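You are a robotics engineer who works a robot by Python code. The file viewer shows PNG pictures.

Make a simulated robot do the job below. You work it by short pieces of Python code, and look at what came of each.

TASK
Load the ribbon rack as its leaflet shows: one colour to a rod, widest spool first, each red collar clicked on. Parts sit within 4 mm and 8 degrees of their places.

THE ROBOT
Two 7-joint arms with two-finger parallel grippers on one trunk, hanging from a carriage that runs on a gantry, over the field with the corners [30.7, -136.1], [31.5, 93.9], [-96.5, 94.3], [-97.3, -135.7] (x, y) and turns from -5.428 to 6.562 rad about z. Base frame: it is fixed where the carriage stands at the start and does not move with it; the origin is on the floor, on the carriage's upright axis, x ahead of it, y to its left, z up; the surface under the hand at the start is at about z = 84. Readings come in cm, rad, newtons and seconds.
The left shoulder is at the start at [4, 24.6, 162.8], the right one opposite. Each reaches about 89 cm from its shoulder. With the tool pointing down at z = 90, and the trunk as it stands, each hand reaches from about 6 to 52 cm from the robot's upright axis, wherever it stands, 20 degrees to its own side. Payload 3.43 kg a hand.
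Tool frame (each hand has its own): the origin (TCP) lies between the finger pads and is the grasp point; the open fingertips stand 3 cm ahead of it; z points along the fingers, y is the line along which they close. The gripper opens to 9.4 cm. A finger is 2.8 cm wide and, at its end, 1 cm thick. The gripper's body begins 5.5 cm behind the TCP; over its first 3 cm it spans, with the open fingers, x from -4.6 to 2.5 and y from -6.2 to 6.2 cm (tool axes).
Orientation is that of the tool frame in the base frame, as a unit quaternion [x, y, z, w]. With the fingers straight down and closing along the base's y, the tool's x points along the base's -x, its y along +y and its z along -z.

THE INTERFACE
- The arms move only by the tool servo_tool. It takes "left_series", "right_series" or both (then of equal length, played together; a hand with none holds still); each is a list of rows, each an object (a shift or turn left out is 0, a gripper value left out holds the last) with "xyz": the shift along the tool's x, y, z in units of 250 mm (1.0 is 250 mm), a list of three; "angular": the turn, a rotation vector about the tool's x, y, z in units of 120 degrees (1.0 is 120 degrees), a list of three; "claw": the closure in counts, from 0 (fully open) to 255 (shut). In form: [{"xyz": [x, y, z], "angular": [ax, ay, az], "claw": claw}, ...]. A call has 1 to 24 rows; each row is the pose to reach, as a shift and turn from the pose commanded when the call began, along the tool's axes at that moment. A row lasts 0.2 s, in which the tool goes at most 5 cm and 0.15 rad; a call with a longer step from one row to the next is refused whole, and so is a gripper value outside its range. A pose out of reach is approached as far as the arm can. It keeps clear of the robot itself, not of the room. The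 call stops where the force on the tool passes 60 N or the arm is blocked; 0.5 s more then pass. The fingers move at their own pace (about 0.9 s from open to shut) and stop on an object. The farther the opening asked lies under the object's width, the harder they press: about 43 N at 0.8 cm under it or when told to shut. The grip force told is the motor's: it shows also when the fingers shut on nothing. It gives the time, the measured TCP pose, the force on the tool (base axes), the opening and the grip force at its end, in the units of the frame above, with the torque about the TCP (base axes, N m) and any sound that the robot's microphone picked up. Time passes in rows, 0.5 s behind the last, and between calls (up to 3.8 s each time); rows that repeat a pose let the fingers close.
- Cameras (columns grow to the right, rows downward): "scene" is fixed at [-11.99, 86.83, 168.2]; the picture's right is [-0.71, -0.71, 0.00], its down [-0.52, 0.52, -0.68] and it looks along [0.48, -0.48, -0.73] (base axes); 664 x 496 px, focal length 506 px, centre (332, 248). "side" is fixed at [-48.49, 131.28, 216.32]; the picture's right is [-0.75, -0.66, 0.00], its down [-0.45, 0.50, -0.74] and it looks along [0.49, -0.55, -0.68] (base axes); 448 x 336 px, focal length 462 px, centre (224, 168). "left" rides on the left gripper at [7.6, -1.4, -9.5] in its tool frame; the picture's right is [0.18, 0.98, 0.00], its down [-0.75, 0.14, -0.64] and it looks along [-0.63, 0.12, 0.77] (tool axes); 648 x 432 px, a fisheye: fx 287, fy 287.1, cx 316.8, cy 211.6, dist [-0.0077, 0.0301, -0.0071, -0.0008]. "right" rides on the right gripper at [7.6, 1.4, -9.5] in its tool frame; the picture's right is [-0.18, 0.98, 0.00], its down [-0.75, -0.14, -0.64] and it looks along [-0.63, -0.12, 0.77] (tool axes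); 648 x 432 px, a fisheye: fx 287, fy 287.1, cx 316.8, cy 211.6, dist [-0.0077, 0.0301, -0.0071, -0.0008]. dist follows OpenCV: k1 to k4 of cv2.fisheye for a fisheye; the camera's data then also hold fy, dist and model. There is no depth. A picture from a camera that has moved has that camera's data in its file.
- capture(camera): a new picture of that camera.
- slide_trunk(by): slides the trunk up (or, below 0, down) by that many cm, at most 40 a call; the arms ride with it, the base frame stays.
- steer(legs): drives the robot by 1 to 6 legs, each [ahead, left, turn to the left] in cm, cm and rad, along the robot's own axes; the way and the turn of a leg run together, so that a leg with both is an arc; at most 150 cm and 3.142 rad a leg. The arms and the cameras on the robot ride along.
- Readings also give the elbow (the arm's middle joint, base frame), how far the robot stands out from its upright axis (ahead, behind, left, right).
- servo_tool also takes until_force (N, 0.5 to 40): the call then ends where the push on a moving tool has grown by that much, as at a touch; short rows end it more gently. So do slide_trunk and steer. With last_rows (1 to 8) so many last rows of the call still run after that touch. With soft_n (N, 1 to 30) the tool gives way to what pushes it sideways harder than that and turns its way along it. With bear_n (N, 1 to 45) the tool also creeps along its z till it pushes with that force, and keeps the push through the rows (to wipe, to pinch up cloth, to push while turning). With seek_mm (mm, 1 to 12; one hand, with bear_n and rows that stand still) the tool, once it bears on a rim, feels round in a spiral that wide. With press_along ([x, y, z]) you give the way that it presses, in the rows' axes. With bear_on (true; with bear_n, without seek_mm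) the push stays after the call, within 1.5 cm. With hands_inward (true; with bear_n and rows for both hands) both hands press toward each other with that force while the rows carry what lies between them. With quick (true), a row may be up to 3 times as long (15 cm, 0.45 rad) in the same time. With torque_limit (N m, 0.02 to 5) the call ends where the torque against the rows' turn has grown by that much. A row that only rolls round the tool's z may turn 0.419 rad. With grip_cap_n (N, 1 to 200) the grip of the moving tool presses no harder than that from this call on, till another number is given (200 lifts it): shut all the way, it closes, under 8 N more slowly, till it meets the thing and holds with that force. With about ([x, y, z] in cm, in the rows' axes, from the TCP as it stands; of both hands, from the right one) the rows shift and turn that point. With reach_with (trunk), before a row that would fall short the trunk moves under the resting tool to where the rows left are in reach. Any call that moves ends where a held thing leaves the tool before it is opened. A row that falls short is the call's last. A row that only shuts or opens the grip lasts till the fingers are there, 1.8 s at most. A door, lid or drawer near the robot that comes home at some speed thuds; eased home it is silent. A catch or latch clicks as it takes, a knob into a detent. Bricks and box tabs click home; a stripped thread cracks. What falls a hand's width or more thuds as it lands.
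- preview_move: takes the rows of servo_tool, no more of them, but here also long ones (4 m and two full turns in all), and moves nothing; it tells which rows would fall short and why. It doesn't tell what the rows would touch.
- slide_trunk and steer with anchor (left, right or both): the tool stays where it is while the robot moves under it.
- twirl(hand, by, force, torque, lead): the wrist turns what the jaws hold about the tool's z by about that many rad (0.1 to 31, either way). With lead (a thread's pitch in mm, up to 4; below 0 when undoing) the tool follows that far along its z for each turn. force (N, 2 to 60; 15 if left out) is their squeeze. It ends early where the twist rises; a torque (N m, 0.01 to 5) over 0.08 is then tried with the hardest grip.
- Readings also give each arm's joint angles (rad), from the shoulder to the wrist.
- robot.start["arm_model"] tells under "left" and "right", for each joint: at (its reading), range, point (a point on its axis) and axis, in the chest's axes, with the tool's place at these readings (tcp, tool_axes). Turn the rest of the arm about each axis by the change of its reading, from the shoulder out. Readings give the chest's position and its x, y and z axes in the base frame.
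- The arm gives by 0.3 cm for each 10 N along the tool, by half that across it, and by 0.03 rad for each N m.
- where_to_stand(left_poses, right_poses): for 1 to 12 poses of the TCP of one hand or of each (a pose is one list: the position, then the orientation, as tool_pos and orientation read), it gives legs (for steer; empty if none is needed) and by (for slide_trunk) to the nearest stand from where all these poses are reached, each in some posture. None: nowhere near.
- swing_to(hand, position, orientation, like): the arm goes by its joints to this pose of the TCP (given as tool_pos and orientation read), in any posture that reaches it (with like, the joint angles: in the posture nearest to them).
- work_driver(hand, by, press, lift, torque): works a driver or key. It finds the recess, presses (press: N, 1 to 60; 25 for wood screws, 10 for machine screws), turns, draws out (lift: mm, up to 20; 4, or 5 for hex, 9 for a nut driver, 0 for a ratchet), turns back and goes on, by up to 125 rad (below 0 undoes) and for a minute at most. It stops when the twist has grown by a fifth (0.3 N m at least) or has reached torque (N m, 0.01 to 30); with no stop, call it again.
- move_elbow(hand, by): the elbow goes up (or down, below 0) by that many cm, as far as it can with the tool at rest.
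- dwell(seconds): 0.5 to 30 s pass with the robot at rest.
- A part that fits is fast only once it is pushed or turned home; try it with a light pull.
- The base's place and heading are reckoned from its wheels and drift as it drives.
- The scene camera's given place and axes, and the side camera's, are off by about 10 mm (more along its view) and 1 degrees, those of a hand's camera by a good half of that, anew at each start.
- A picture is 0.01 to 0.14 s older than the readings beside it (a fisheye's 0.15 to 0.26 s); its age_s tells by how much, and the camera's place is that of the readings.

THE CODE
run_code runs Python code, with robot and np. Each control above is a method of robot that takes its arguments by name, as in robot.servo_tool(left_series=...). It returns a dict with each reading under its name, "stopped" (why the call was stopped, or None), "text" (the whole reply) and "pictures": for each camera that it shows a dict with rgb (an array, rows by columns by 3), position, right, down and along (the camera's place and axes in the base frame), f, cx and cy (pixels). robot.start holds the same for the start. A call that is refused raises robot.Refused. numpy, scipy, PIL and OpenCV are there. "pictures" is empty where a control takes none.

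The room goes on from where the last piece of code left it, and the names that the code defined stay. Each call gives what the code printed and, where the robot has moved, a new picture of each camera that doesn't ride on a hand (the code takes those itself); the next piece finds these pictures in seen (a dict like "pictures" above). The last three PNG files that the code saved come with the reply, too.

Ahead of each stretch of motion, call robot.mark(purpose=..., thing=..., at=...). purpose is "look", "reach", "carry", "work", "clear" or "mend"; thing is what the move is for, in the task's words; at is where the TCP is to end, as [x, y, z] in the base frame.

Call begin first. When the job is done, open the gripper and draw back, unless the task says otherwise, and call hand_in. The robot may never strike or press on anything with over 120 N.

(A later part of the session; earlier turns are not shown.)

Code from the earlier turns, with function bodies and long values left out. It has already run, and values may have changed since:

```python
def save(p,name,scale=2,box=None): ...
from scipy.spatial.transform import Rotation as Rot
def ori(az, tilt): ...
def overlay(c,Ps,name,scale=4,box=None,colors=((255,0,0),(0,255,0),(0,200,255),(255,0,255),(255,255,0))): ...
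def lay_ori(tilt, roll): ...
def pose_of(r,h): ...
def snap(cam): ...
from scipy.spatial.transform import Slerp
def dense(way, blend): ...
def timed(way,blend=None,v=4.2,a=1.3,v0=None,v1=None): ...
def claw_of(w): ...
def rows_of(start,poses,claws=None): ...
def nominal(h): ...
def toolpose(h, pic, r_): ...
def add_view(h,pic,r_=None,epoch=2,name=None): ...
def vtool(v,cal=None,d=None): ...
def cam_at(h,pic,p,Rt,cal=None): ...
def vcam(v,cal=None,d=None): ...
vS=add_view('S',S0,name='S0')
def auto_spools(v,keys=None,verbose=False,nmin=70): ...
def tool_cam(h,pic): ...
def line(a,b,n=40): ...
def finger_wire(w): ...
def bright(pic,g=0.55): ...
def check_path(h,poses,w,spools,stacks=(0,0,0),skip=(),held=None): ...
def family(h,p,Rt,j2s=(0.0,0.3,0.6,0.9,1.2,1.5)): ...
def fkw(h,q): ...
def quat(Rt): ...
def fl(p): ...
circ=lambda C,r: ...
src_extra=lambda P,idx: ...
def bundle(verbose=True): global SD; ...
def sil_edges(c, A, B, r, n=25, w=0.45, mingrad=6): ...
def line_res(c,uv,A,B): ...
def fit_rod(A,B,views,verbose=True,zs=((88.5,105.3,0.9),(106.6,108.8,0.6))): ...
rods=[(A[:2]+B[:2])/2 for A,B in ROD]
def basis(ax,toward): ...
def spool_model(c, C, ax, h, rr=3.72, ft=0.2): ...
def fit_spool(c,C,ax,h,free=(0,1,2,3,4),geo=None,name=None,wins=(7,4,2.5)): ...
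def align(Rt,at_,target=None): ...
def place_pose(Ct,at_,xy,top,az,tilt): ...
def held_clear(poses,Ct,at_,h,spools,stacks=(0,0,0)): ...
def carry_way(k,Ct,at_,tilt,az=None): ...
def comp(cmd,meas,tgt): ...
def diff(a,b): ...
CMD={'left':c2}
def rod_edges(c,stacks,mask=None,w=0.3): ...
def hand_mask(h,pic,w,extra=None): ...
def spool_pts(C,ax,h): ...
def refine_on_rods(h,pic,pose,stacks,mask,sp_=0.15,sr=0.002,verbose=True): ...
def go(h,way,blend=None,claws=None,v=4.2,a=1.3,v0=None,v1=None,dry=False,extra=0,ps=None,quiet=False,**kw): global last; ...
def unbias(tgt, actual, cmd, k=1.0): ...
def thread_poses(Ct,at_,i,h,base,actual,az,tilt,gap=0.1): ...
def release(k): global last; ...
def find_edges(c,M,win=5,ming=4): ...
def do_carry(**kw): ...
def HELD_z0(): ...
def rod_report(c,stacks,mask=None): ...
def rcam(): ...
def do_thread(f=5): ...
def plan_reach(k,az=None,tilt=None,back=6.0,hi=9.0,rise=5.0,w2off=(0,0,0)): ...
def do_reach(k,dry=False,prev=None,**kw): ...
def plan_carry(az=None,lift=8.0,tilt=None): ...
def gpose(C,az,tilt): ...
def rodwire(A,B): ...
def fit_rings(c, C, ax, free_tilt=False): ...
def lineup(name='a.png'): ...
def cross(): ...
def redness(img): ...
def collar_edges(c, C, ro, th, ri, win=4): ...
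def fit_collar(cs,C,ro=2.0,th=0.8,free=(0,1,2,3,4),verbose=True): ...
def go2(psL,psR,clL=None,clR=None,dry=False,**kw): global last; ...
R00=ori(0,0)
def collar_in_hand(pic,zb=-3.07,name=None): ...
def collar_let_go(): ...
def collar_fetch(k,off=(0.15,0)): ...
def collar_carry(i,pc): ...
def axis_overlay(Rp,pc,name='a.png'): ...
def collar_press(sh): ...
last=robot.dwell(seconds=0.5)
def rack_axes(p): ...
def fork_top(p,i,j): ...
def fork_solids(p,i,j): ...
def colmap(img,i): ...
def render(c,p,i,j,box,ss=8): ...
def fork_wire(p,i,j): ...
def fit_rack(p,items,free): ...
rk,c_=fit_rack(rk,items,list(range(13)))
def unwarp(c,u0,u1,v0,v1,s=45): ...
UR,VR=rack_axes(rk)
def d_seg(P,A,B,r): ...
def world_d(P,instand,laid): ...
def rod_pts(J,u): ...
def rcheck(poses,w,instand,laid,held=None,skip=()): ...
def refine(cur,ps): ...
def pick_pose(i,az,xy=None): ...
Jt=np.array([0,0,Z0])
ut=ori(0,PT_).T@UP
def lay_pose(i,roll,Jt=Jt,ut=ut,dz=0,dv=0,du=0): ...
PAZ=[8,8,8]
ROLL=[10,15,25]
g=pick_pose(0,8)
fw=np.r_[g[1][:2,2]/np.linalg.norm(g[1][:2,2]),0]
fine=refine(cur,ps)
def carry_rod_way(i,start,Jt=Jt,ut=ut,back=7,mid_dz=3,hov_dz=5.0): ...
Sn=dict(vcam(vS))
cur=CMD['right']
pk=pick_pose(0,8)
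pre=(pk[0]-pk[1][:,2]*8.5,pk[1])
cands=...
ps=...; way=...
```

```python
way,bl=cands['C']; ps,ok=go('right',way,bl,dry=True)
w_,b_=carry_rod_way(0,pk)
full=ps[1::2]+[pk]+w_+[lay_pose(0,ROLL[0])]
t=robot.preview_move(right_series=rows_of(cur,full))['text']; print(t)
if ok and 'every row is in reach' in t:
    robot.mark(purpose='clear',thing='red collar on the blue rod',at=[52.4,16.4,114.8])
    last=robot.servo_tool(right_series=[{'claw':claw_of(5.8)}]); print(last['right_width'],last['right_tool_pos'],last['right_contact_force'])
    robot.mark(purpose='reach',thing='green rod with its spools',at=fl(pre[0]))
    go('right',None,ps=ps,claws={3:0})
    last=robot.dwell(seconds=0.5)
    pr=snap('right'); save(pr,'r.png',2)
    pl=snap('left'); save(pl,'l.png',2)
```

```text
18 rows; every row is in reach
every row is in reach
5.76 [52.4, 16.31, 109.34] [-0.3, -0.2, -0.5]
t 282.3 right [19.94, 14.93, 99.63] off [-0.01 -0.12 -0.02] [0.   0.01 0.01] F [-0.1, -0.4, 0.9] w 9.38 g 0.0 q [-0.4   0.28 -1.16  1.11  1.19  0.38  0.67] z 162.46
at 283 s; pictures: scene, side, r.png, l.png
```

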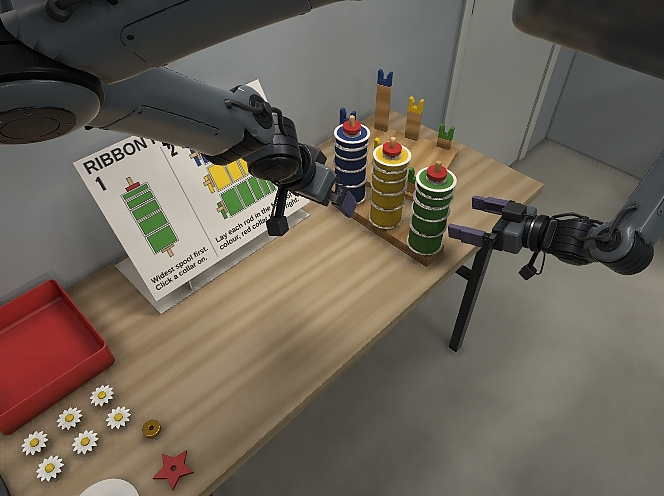

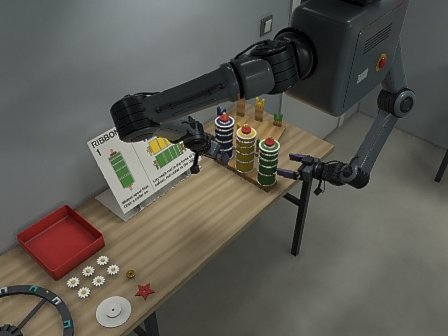

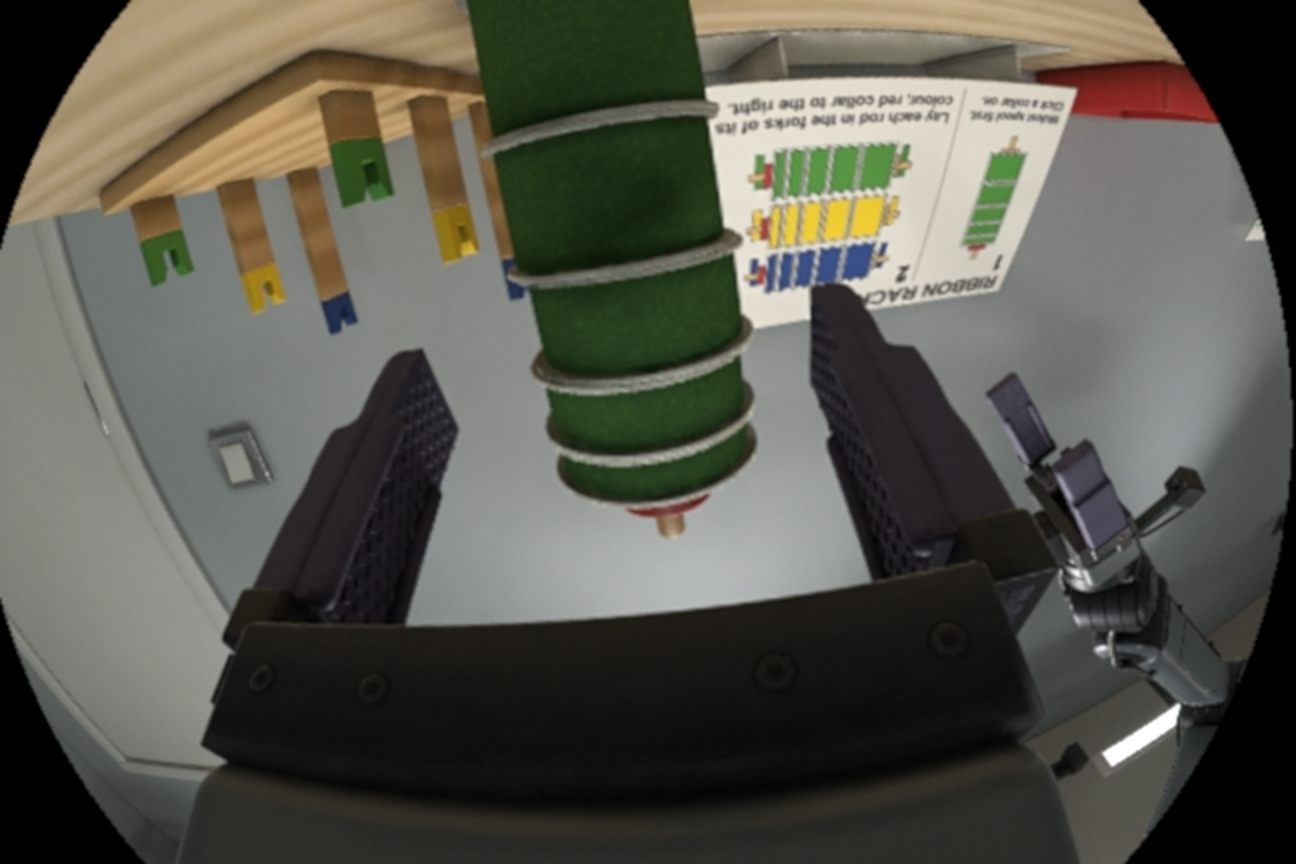

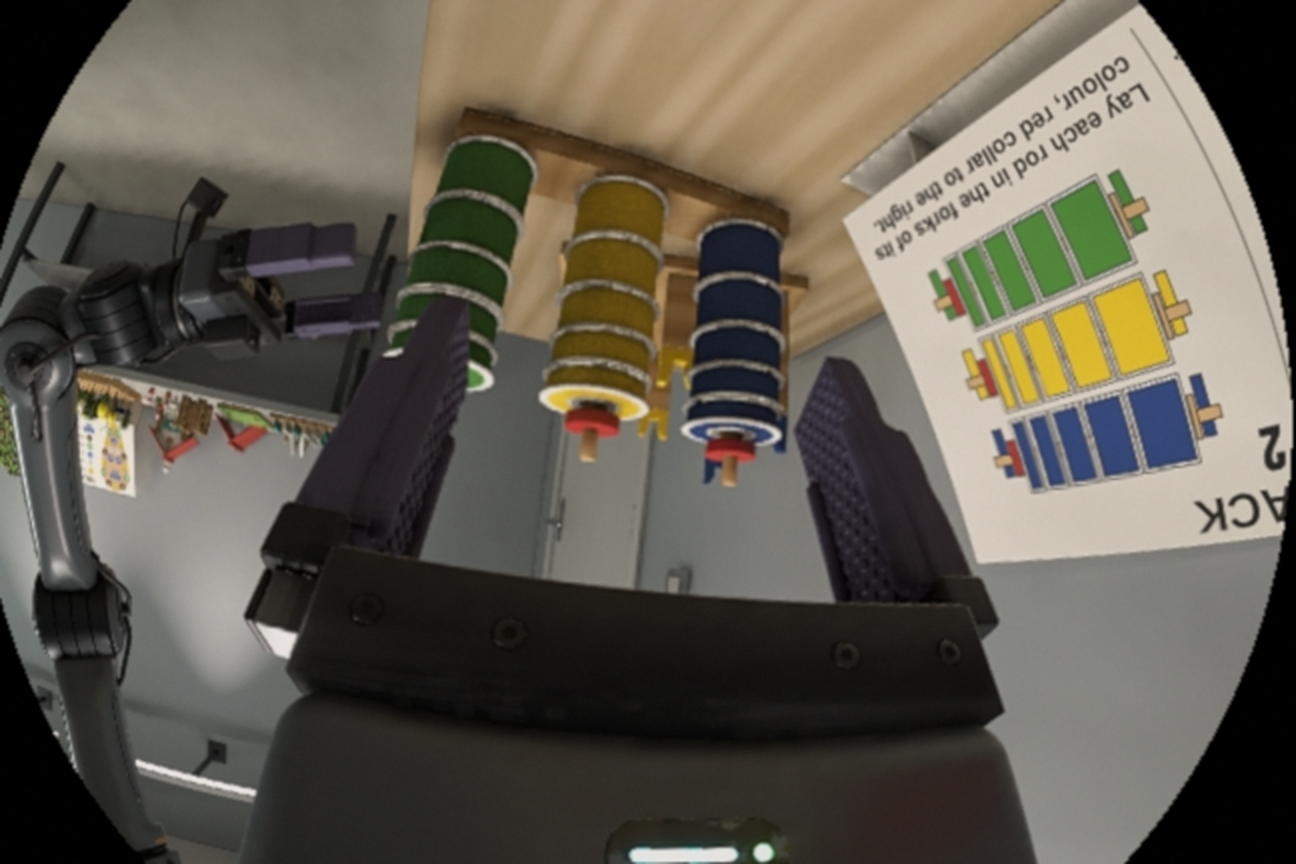

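```python
tp=toolpose('right',pr,last); print(tp[0], diff(tp,CMD['right']))
cR=cam_at('right',pr,*tp)
zs=87.25+np.cumsum([0,5.6,4.4,3.4,2.6,1.9]); print(zs)
a=np.linspace(0,2*np.pi,120)
def ringz(xy,z,r): return np.c_[xy[0]+r*np.cos(a),xy[1]+r*np.sin(a),np.full_like(a,z)]
overlay(cR,[np.vstack([ringz(rods[0],z,3.98) for z in zs])],'o1.png',4,(210,20,410,290))
overlay(cR,[np.vstack([fork_wire(rk,i,j) for i in range(3) for j in range(2)])],'o2.png',6,(50,40,270,180))
RACKV=[(cR,0,0),(cR,0,1),(cR,1,0),(cR,1,1),(cR,2,1)]
```

```text
[19.94 14.98 99.7 ] (array([-0.01, -0.07,  0.05]), array([-0.05,  0.13, -0.06]))
[ 87.25  92.85  97.25 100.65 103.25 105.15]
at 283 s; pictures: o1.png, o2.png
```

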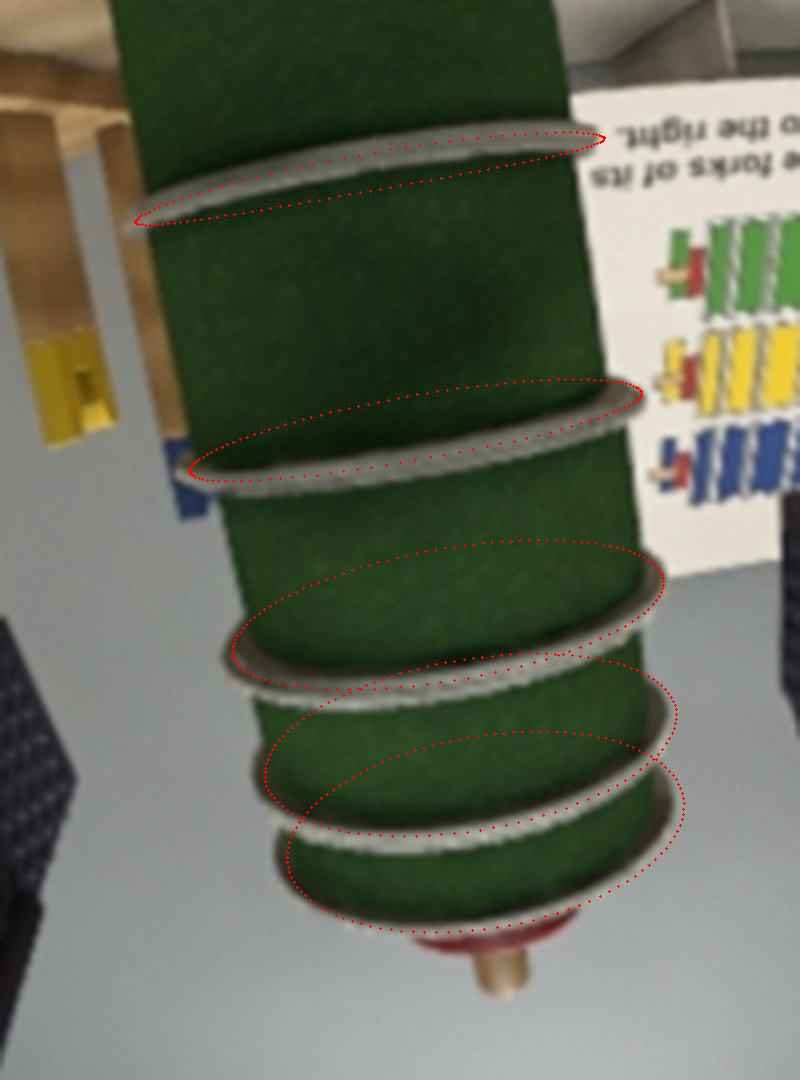

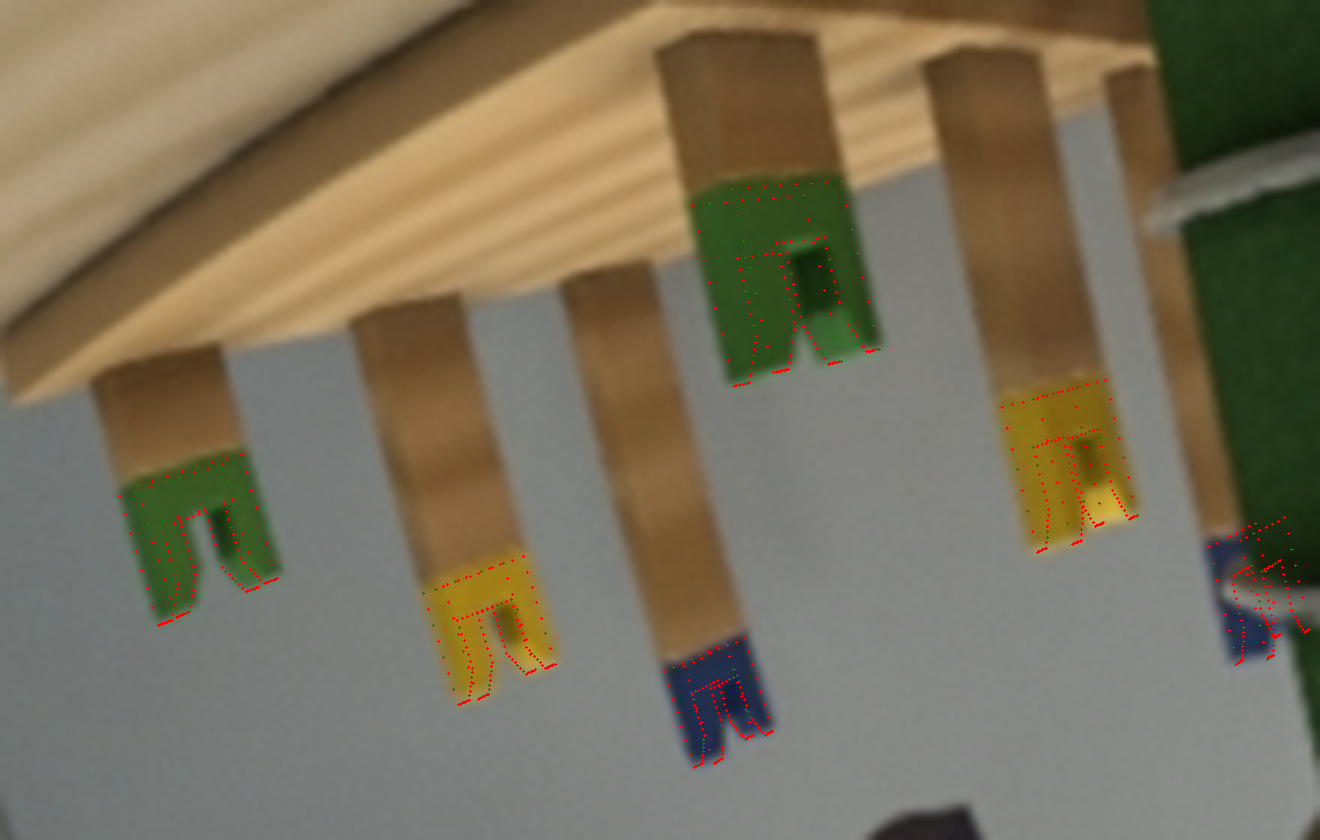

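```python
pk=pick_pose(0,8)
robot.mark(purpose='reach',thing='green rod with its spools',at=fl(pk[0]))
go('right',[pk],v=3.0,a=1.0)
F0=np.array(last['right_contact_force'])
last=robot.servo_tool(right_series=[{'claw':claw_of(7.2)}]); print(last['right_width'],last['right_grasp_force'],last['right_tool_pos'],last['right_contact_force'],last['right_moment'])
pr=snap('right'); save(pr,'r0.png',2)
dF=np.array(last['right_contact_force'])-F0
if 7.4<last['right_width']<8.1 and np.abs(dF).max()<6:
    up=(pk[0]+[0,0,5.0],pk[1])
    robot.mark(purpose='carry',thing='green rod with its spools',at=fl(lay_pose(0,ROLL[0])[0]))
    go('right',[up],v=1.6,a=0.6)
    print(last['right_moment'])
    pr=snap('right'); save(pr,'r.png',2)
    pl=snap('left'); save(pl,'l.png',4,(150,20,420,260))
```

```text
t 284.4 right [28.06, 16.22, 97.57] off [-0.06  0.02 -0.02] [-0.02  0.01 -0.15] F [0.2, 0.1, -0.4] w 9.38 g 0.0 q [-0.26  0.21 -1.1   1.    1.06  0.35  0.67] z 162.46  
7.85 34.0 [28.0, 16.11, 97.67] [-0.6, 0.9, 0.9] [-0.04, 0.0, 0.02]
t 286.7 right [28.07, 16.21, 102.53] off [-0.05  0.01 -0.06] [-0.01  0.17  0.01] F [1.4, -0.2, -1.9] w 7.85 g 33.6 q [-0.28  0.36 -1.18  1.31  1.1   0.2   0.55] z 162.51  
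[0.02, 0.05, 0.01]
at 287 s; pictures: scene, side, r0.png, r.png, l.png
```

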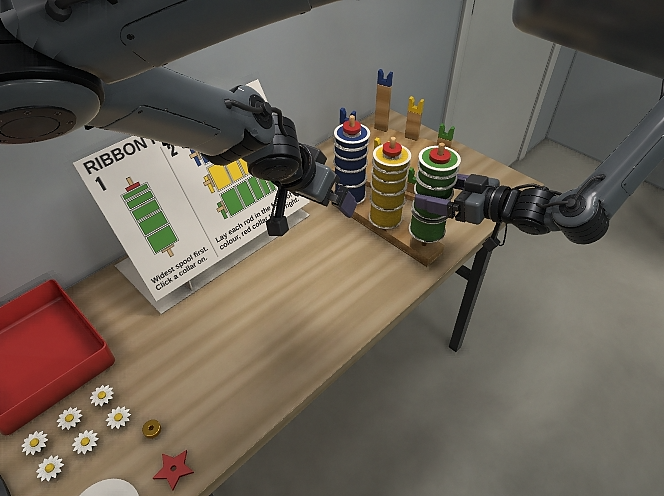

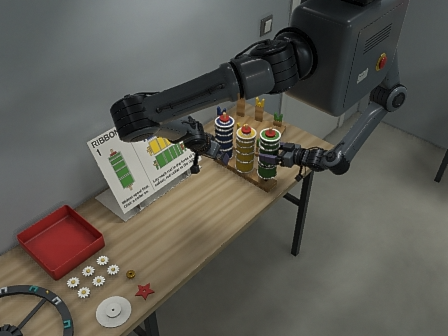

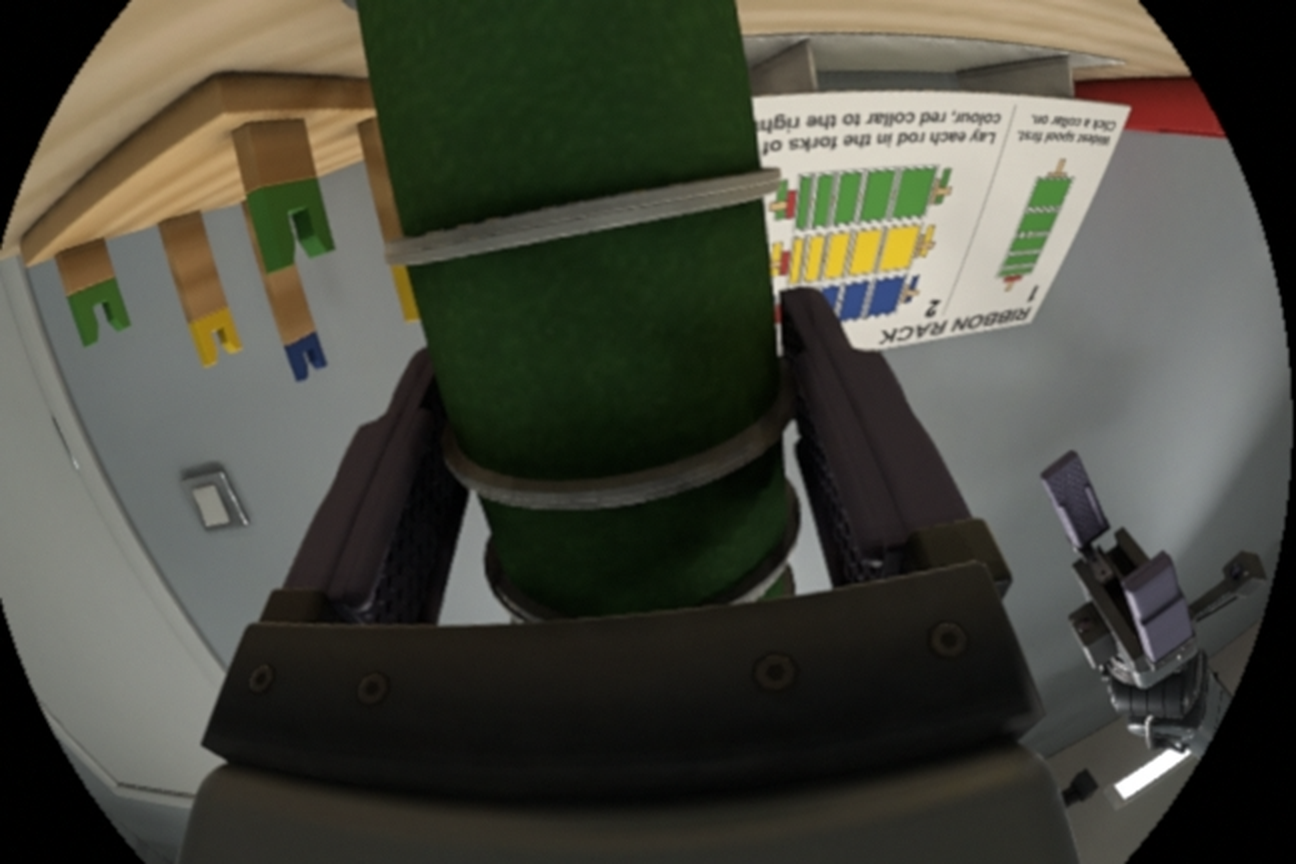

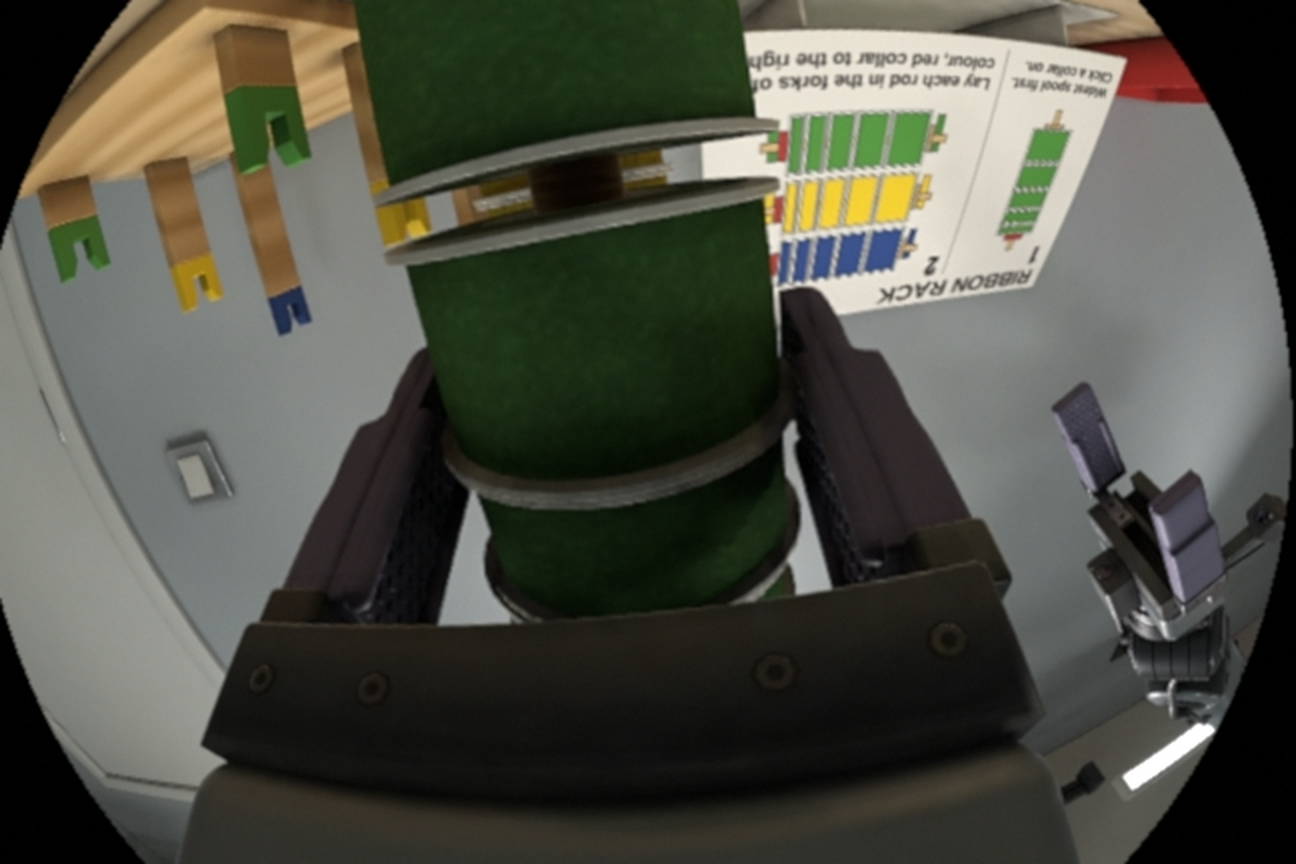

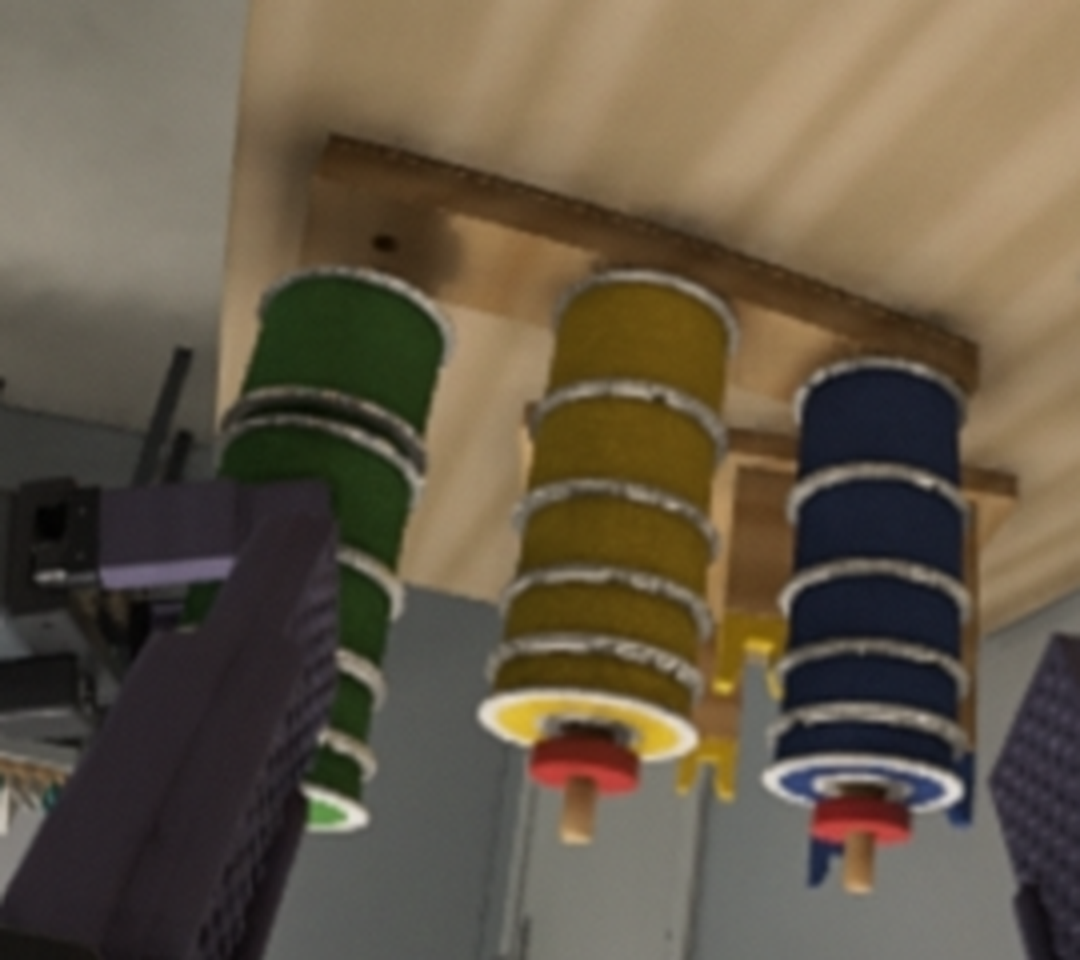

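```python
cT=tool_cam('right',pr)
def ring3(J,u,t,r,n=120):
    e1,e2=basis(u,np.array([0.3,0.5,0.1])); aa=np.linspace(0,2*np.pi,n); return J+u*t+r*(np.outer(np.cos(aa),e1)+np.outer(np.sin(aa),e2))
overlay(cT,[np.vstack([ring3(Jt,ut,t,3.98) for t in (-5.3,-4.4,0,3.4)])],'o1.png',4,(170,30,430,330))
cW=cam_at('right',pr,*toolpose('right',pr,last))
overlay(cW,[np.vstack([fork_wire(rk,i,j) for i in range(3) for j in range(2)])],'o2.png',6,(0,20,220,180))
cL=cam_at('left',pl,*toolpose('left',pl,last)); Pn,Rn_=CMD['right']; J=Pn+Rn_@Jt; u=Rn_@ut
overlay(cL,[np.vstack([ring3(J,u,t,3.98,60) for t in (-10.9,-5.3,-4.4,0,3.4,6,7.9)]),np.vstack([ringz(rods[i],z,3.98)[::2] for z in zs for i in (1,2)])],'o3.png',5,(170,60,410,260))
```

```text
at 287 s; pictures: o1.png, o2.png, o3.png
```

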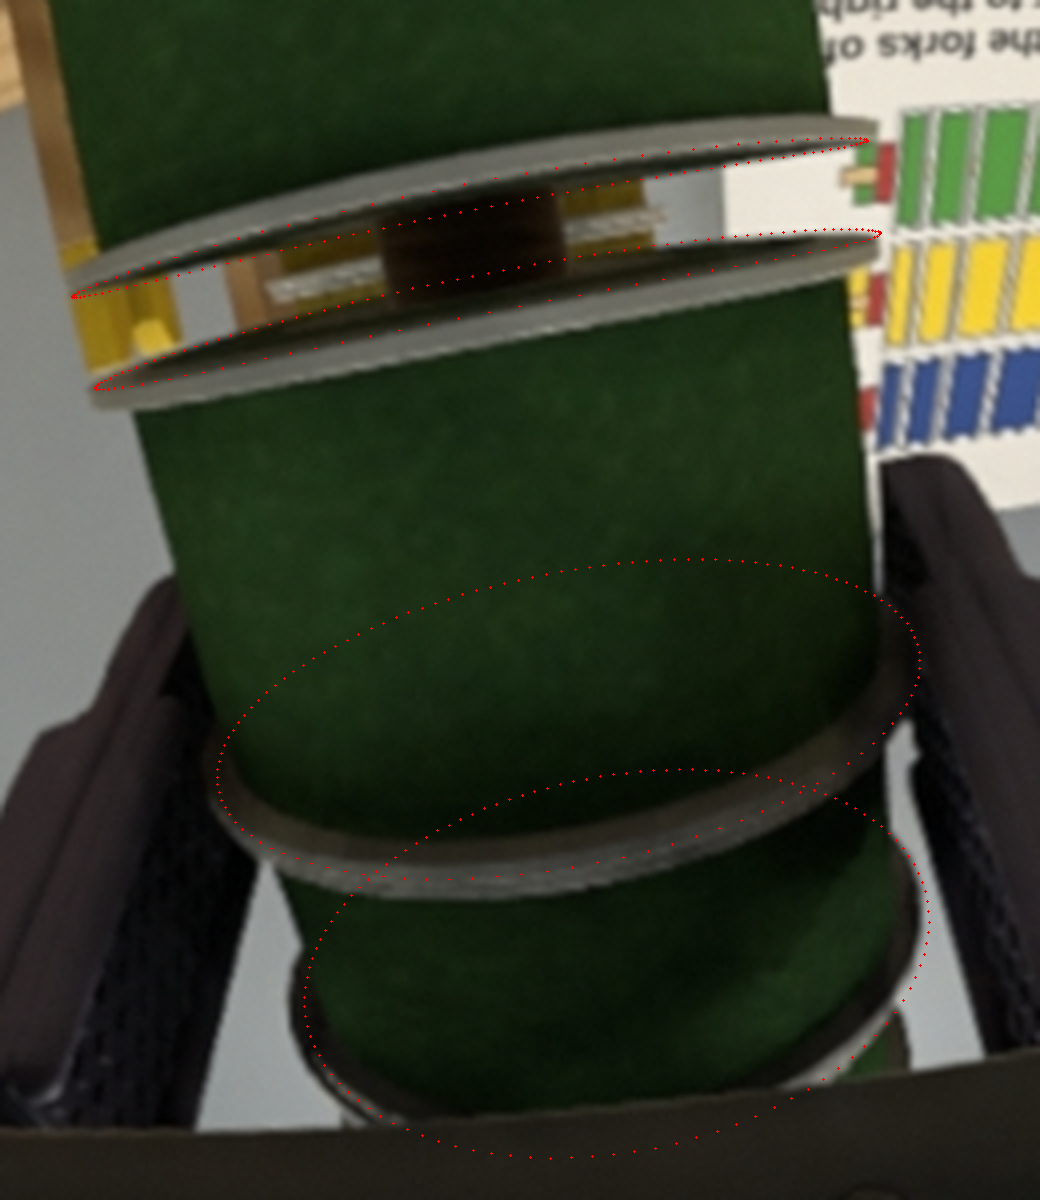

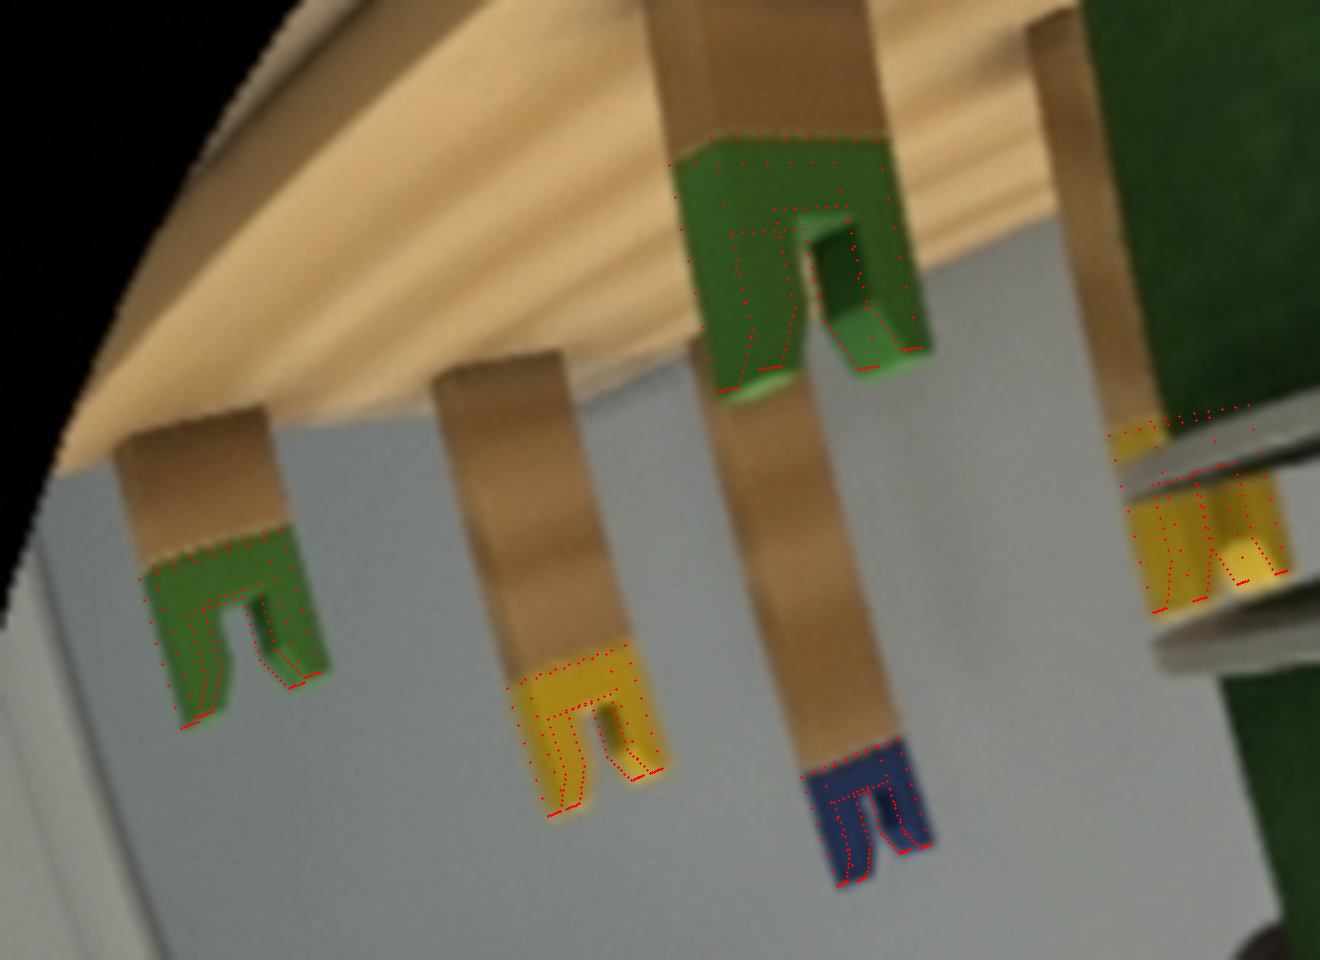

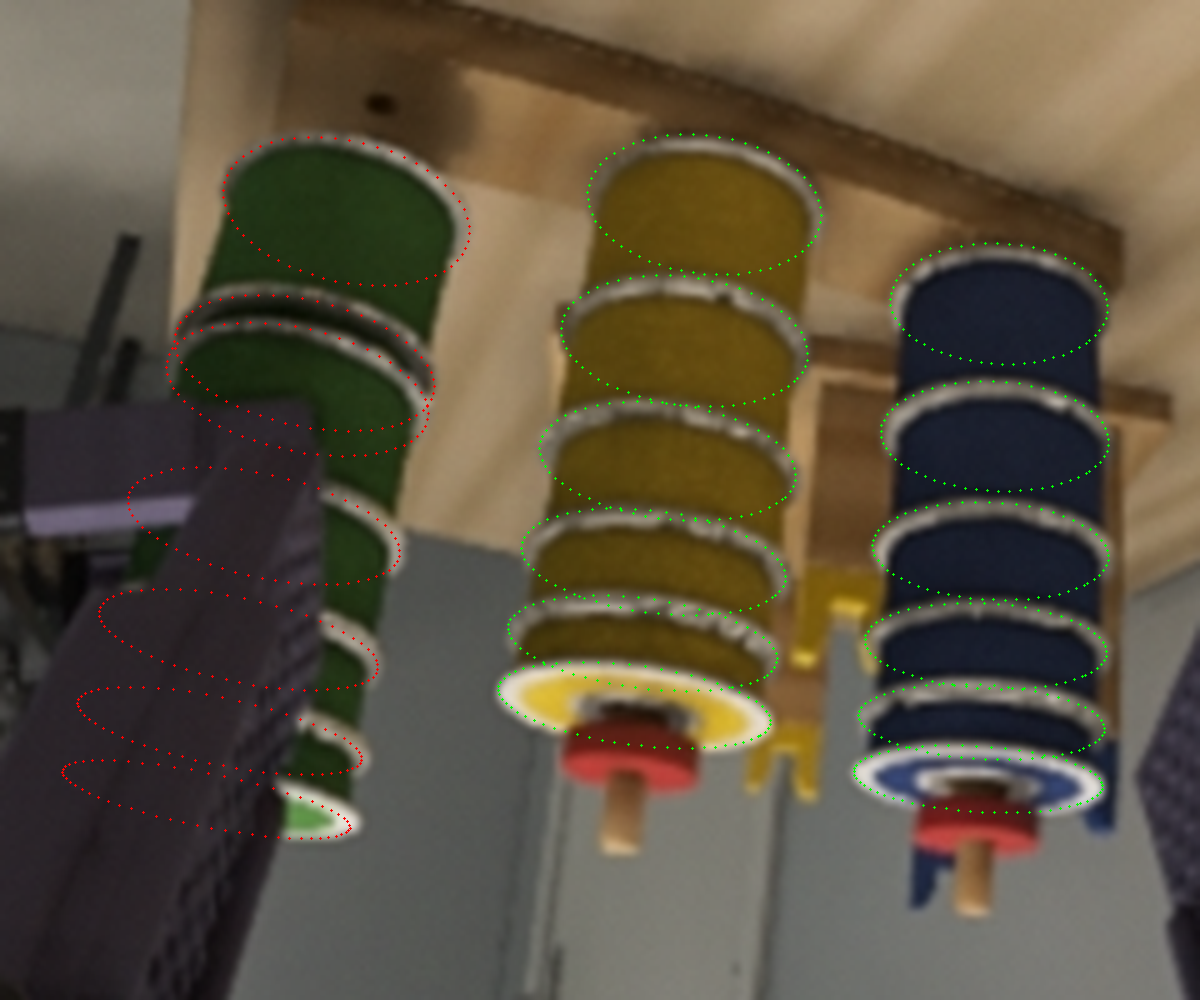

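```python
th=np.deg2rad(13.4); ut0=np.array([-np.cos(th),0,-np.sin(th)]); Jt0=np.array([0.0,0,1.45])
cur=CMD['right']
way,bl=carry_rod_way(0,pk,Jt0,ut0,hov_dz=4.8)
way[0]=(cur[0]+[0,-0.5,1.5],cur[1]); bl[0]=1.2
ps,ok=go('right',way,bl,v=4.0,a=1.0,dry=True)
print(rcheck(refine(cur,ps),7.85,[1,2],[],held=(Jt0,ut0)))
print('collar up:',np.round([(R_@ut0)[2] for _,R_ in ps],2))
print(np.round([p for p,_ in ps],1))
```

```text
20 rows; every row is in reach
[(0.7, 'r:fork00', 35), (1.0, 'r:fork01', 39), (2.1, 'r:stand', 0), (3.5, 'r:stack1', 1)]
collar up: [1.   1.   0.99 0.98 0.95 0.91 0.86 0.8  0.73 0.65 0.57 0.48 0.39 0.3  0.21 0.13 0.07 0.03 0.01 0.  ]
[[ 28.1  15.9 103.4]
 [ 27.9  14.8 104.4]
 [ 27.5  12.9 104.9]
 [ 26.9  10.5 105.6]
 [ 26.7   8.1 106.1]
 [ 27.3   6.1 106.2]
 [ 28.7   4.5 105.9]
 [ 30.4   3.1 105.5]
 [ 32.    1.6 105.1]
 [ 33.7   0.2 104.7]
 [ 35.3  -1.3 104.3]
 [ 37.   -2.7 103.8]
 [ 38.6  -4.2 103.4]
 [ 40.3  -5.6 103. ]
 [ 41.9  -7.1 102.6]
 [ 43.3  -8.1 101.8]
 [ 44.5  -8.8 100.3]
 [ 45.4  -9.1  98.7]
 [ 45.9  -9.2  97.6]
 [ 46.1  -9.3  97.1]]
at 287 s; pictures: scene, side
```

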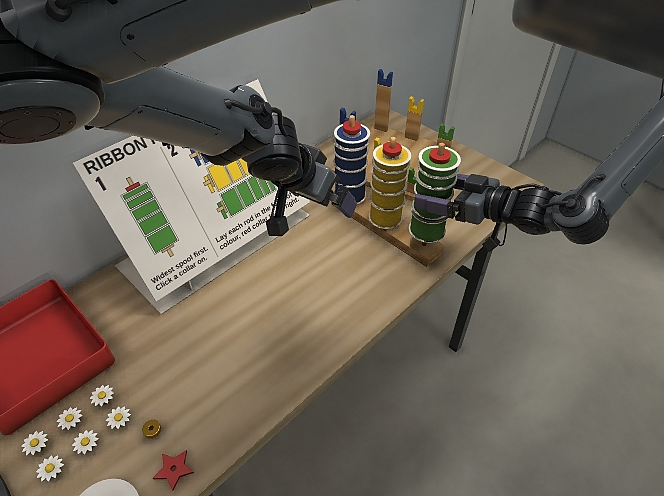

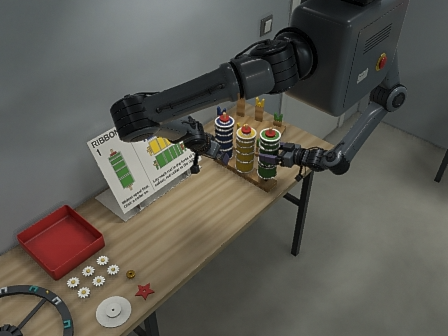

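```python
robot.mark(purpose='carry',thing='green rod with its spools',at=fl(lay_pose(0,ROLL[0],Jt0,ut0)[0]))
go('right',None,ps=ps)
last=robot.dwell(seconds=0.5); print(last['right_tool_pos'],last['right_contact_force'],last['right_moment'],diff(pose_of(last,'right'),CMD['right']))
pr=snap('right'); pl=snap('left')
cT=tool_cam('right',pr)
overlay(cT,[np.vstack([ring3(Jt0,ut0,t,3.98) for t in (-5.3,-4.4,0,3.4)])],'o1.png',2)
Sn=dict(vcam(vS)); Sn['rgb']=snap('scene')['rgb']
Pn,Rn_=pose_of(last,'right'); J=Pn+Rn_@Jt0; u=Rn_@ut0
def rodwire(J,u,n=50): return np.vstack([ring3(J,u,t,3.98,n) for t in (-10.9,-5.3,-4.4,0,3.4,6,7.9)]+[ring3(J,u,t,2.0,n//2) for t in (-11.5,8.8)]+[ring3(J,u,t,0.6,12) for t in (-13.85,11.1)])
forks=np.vstack([fork_wire(rk,i,j) for i in range(3) for j in range(2)])
overlay(Sn,[rodwire(J,u),forks],'o2.png',7,(360,80,500,220))
cL=cam_at('left',pl,*toolpose('left',pl,last))
overlay(cL,[rodwire(J,u),forks],'o3.png',6,(230,100,410,250))
```

```text
t 291.3 right [46.06, -9.2, 97.17] off [-0.07  0.06  0.08] [-0.01 -0.01 -0.19] F [-0.1, -0.6, -2.3] w 7.86 g 33.9 q [ 0.33  0.58 -0.43  0.87 -1.   -0.43  2.32] z 162.49  
[46.06, -9.22, 97.17] [0.2, -0.8, -2.7] [-0.05, 0.01, 0.01] (array([-0.07,  0.04,  0.08]), array([-0.01, -0.01, -0.19]))
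at 292 s; pictures: scene, side, o1.png, o2.png, o3.png
```

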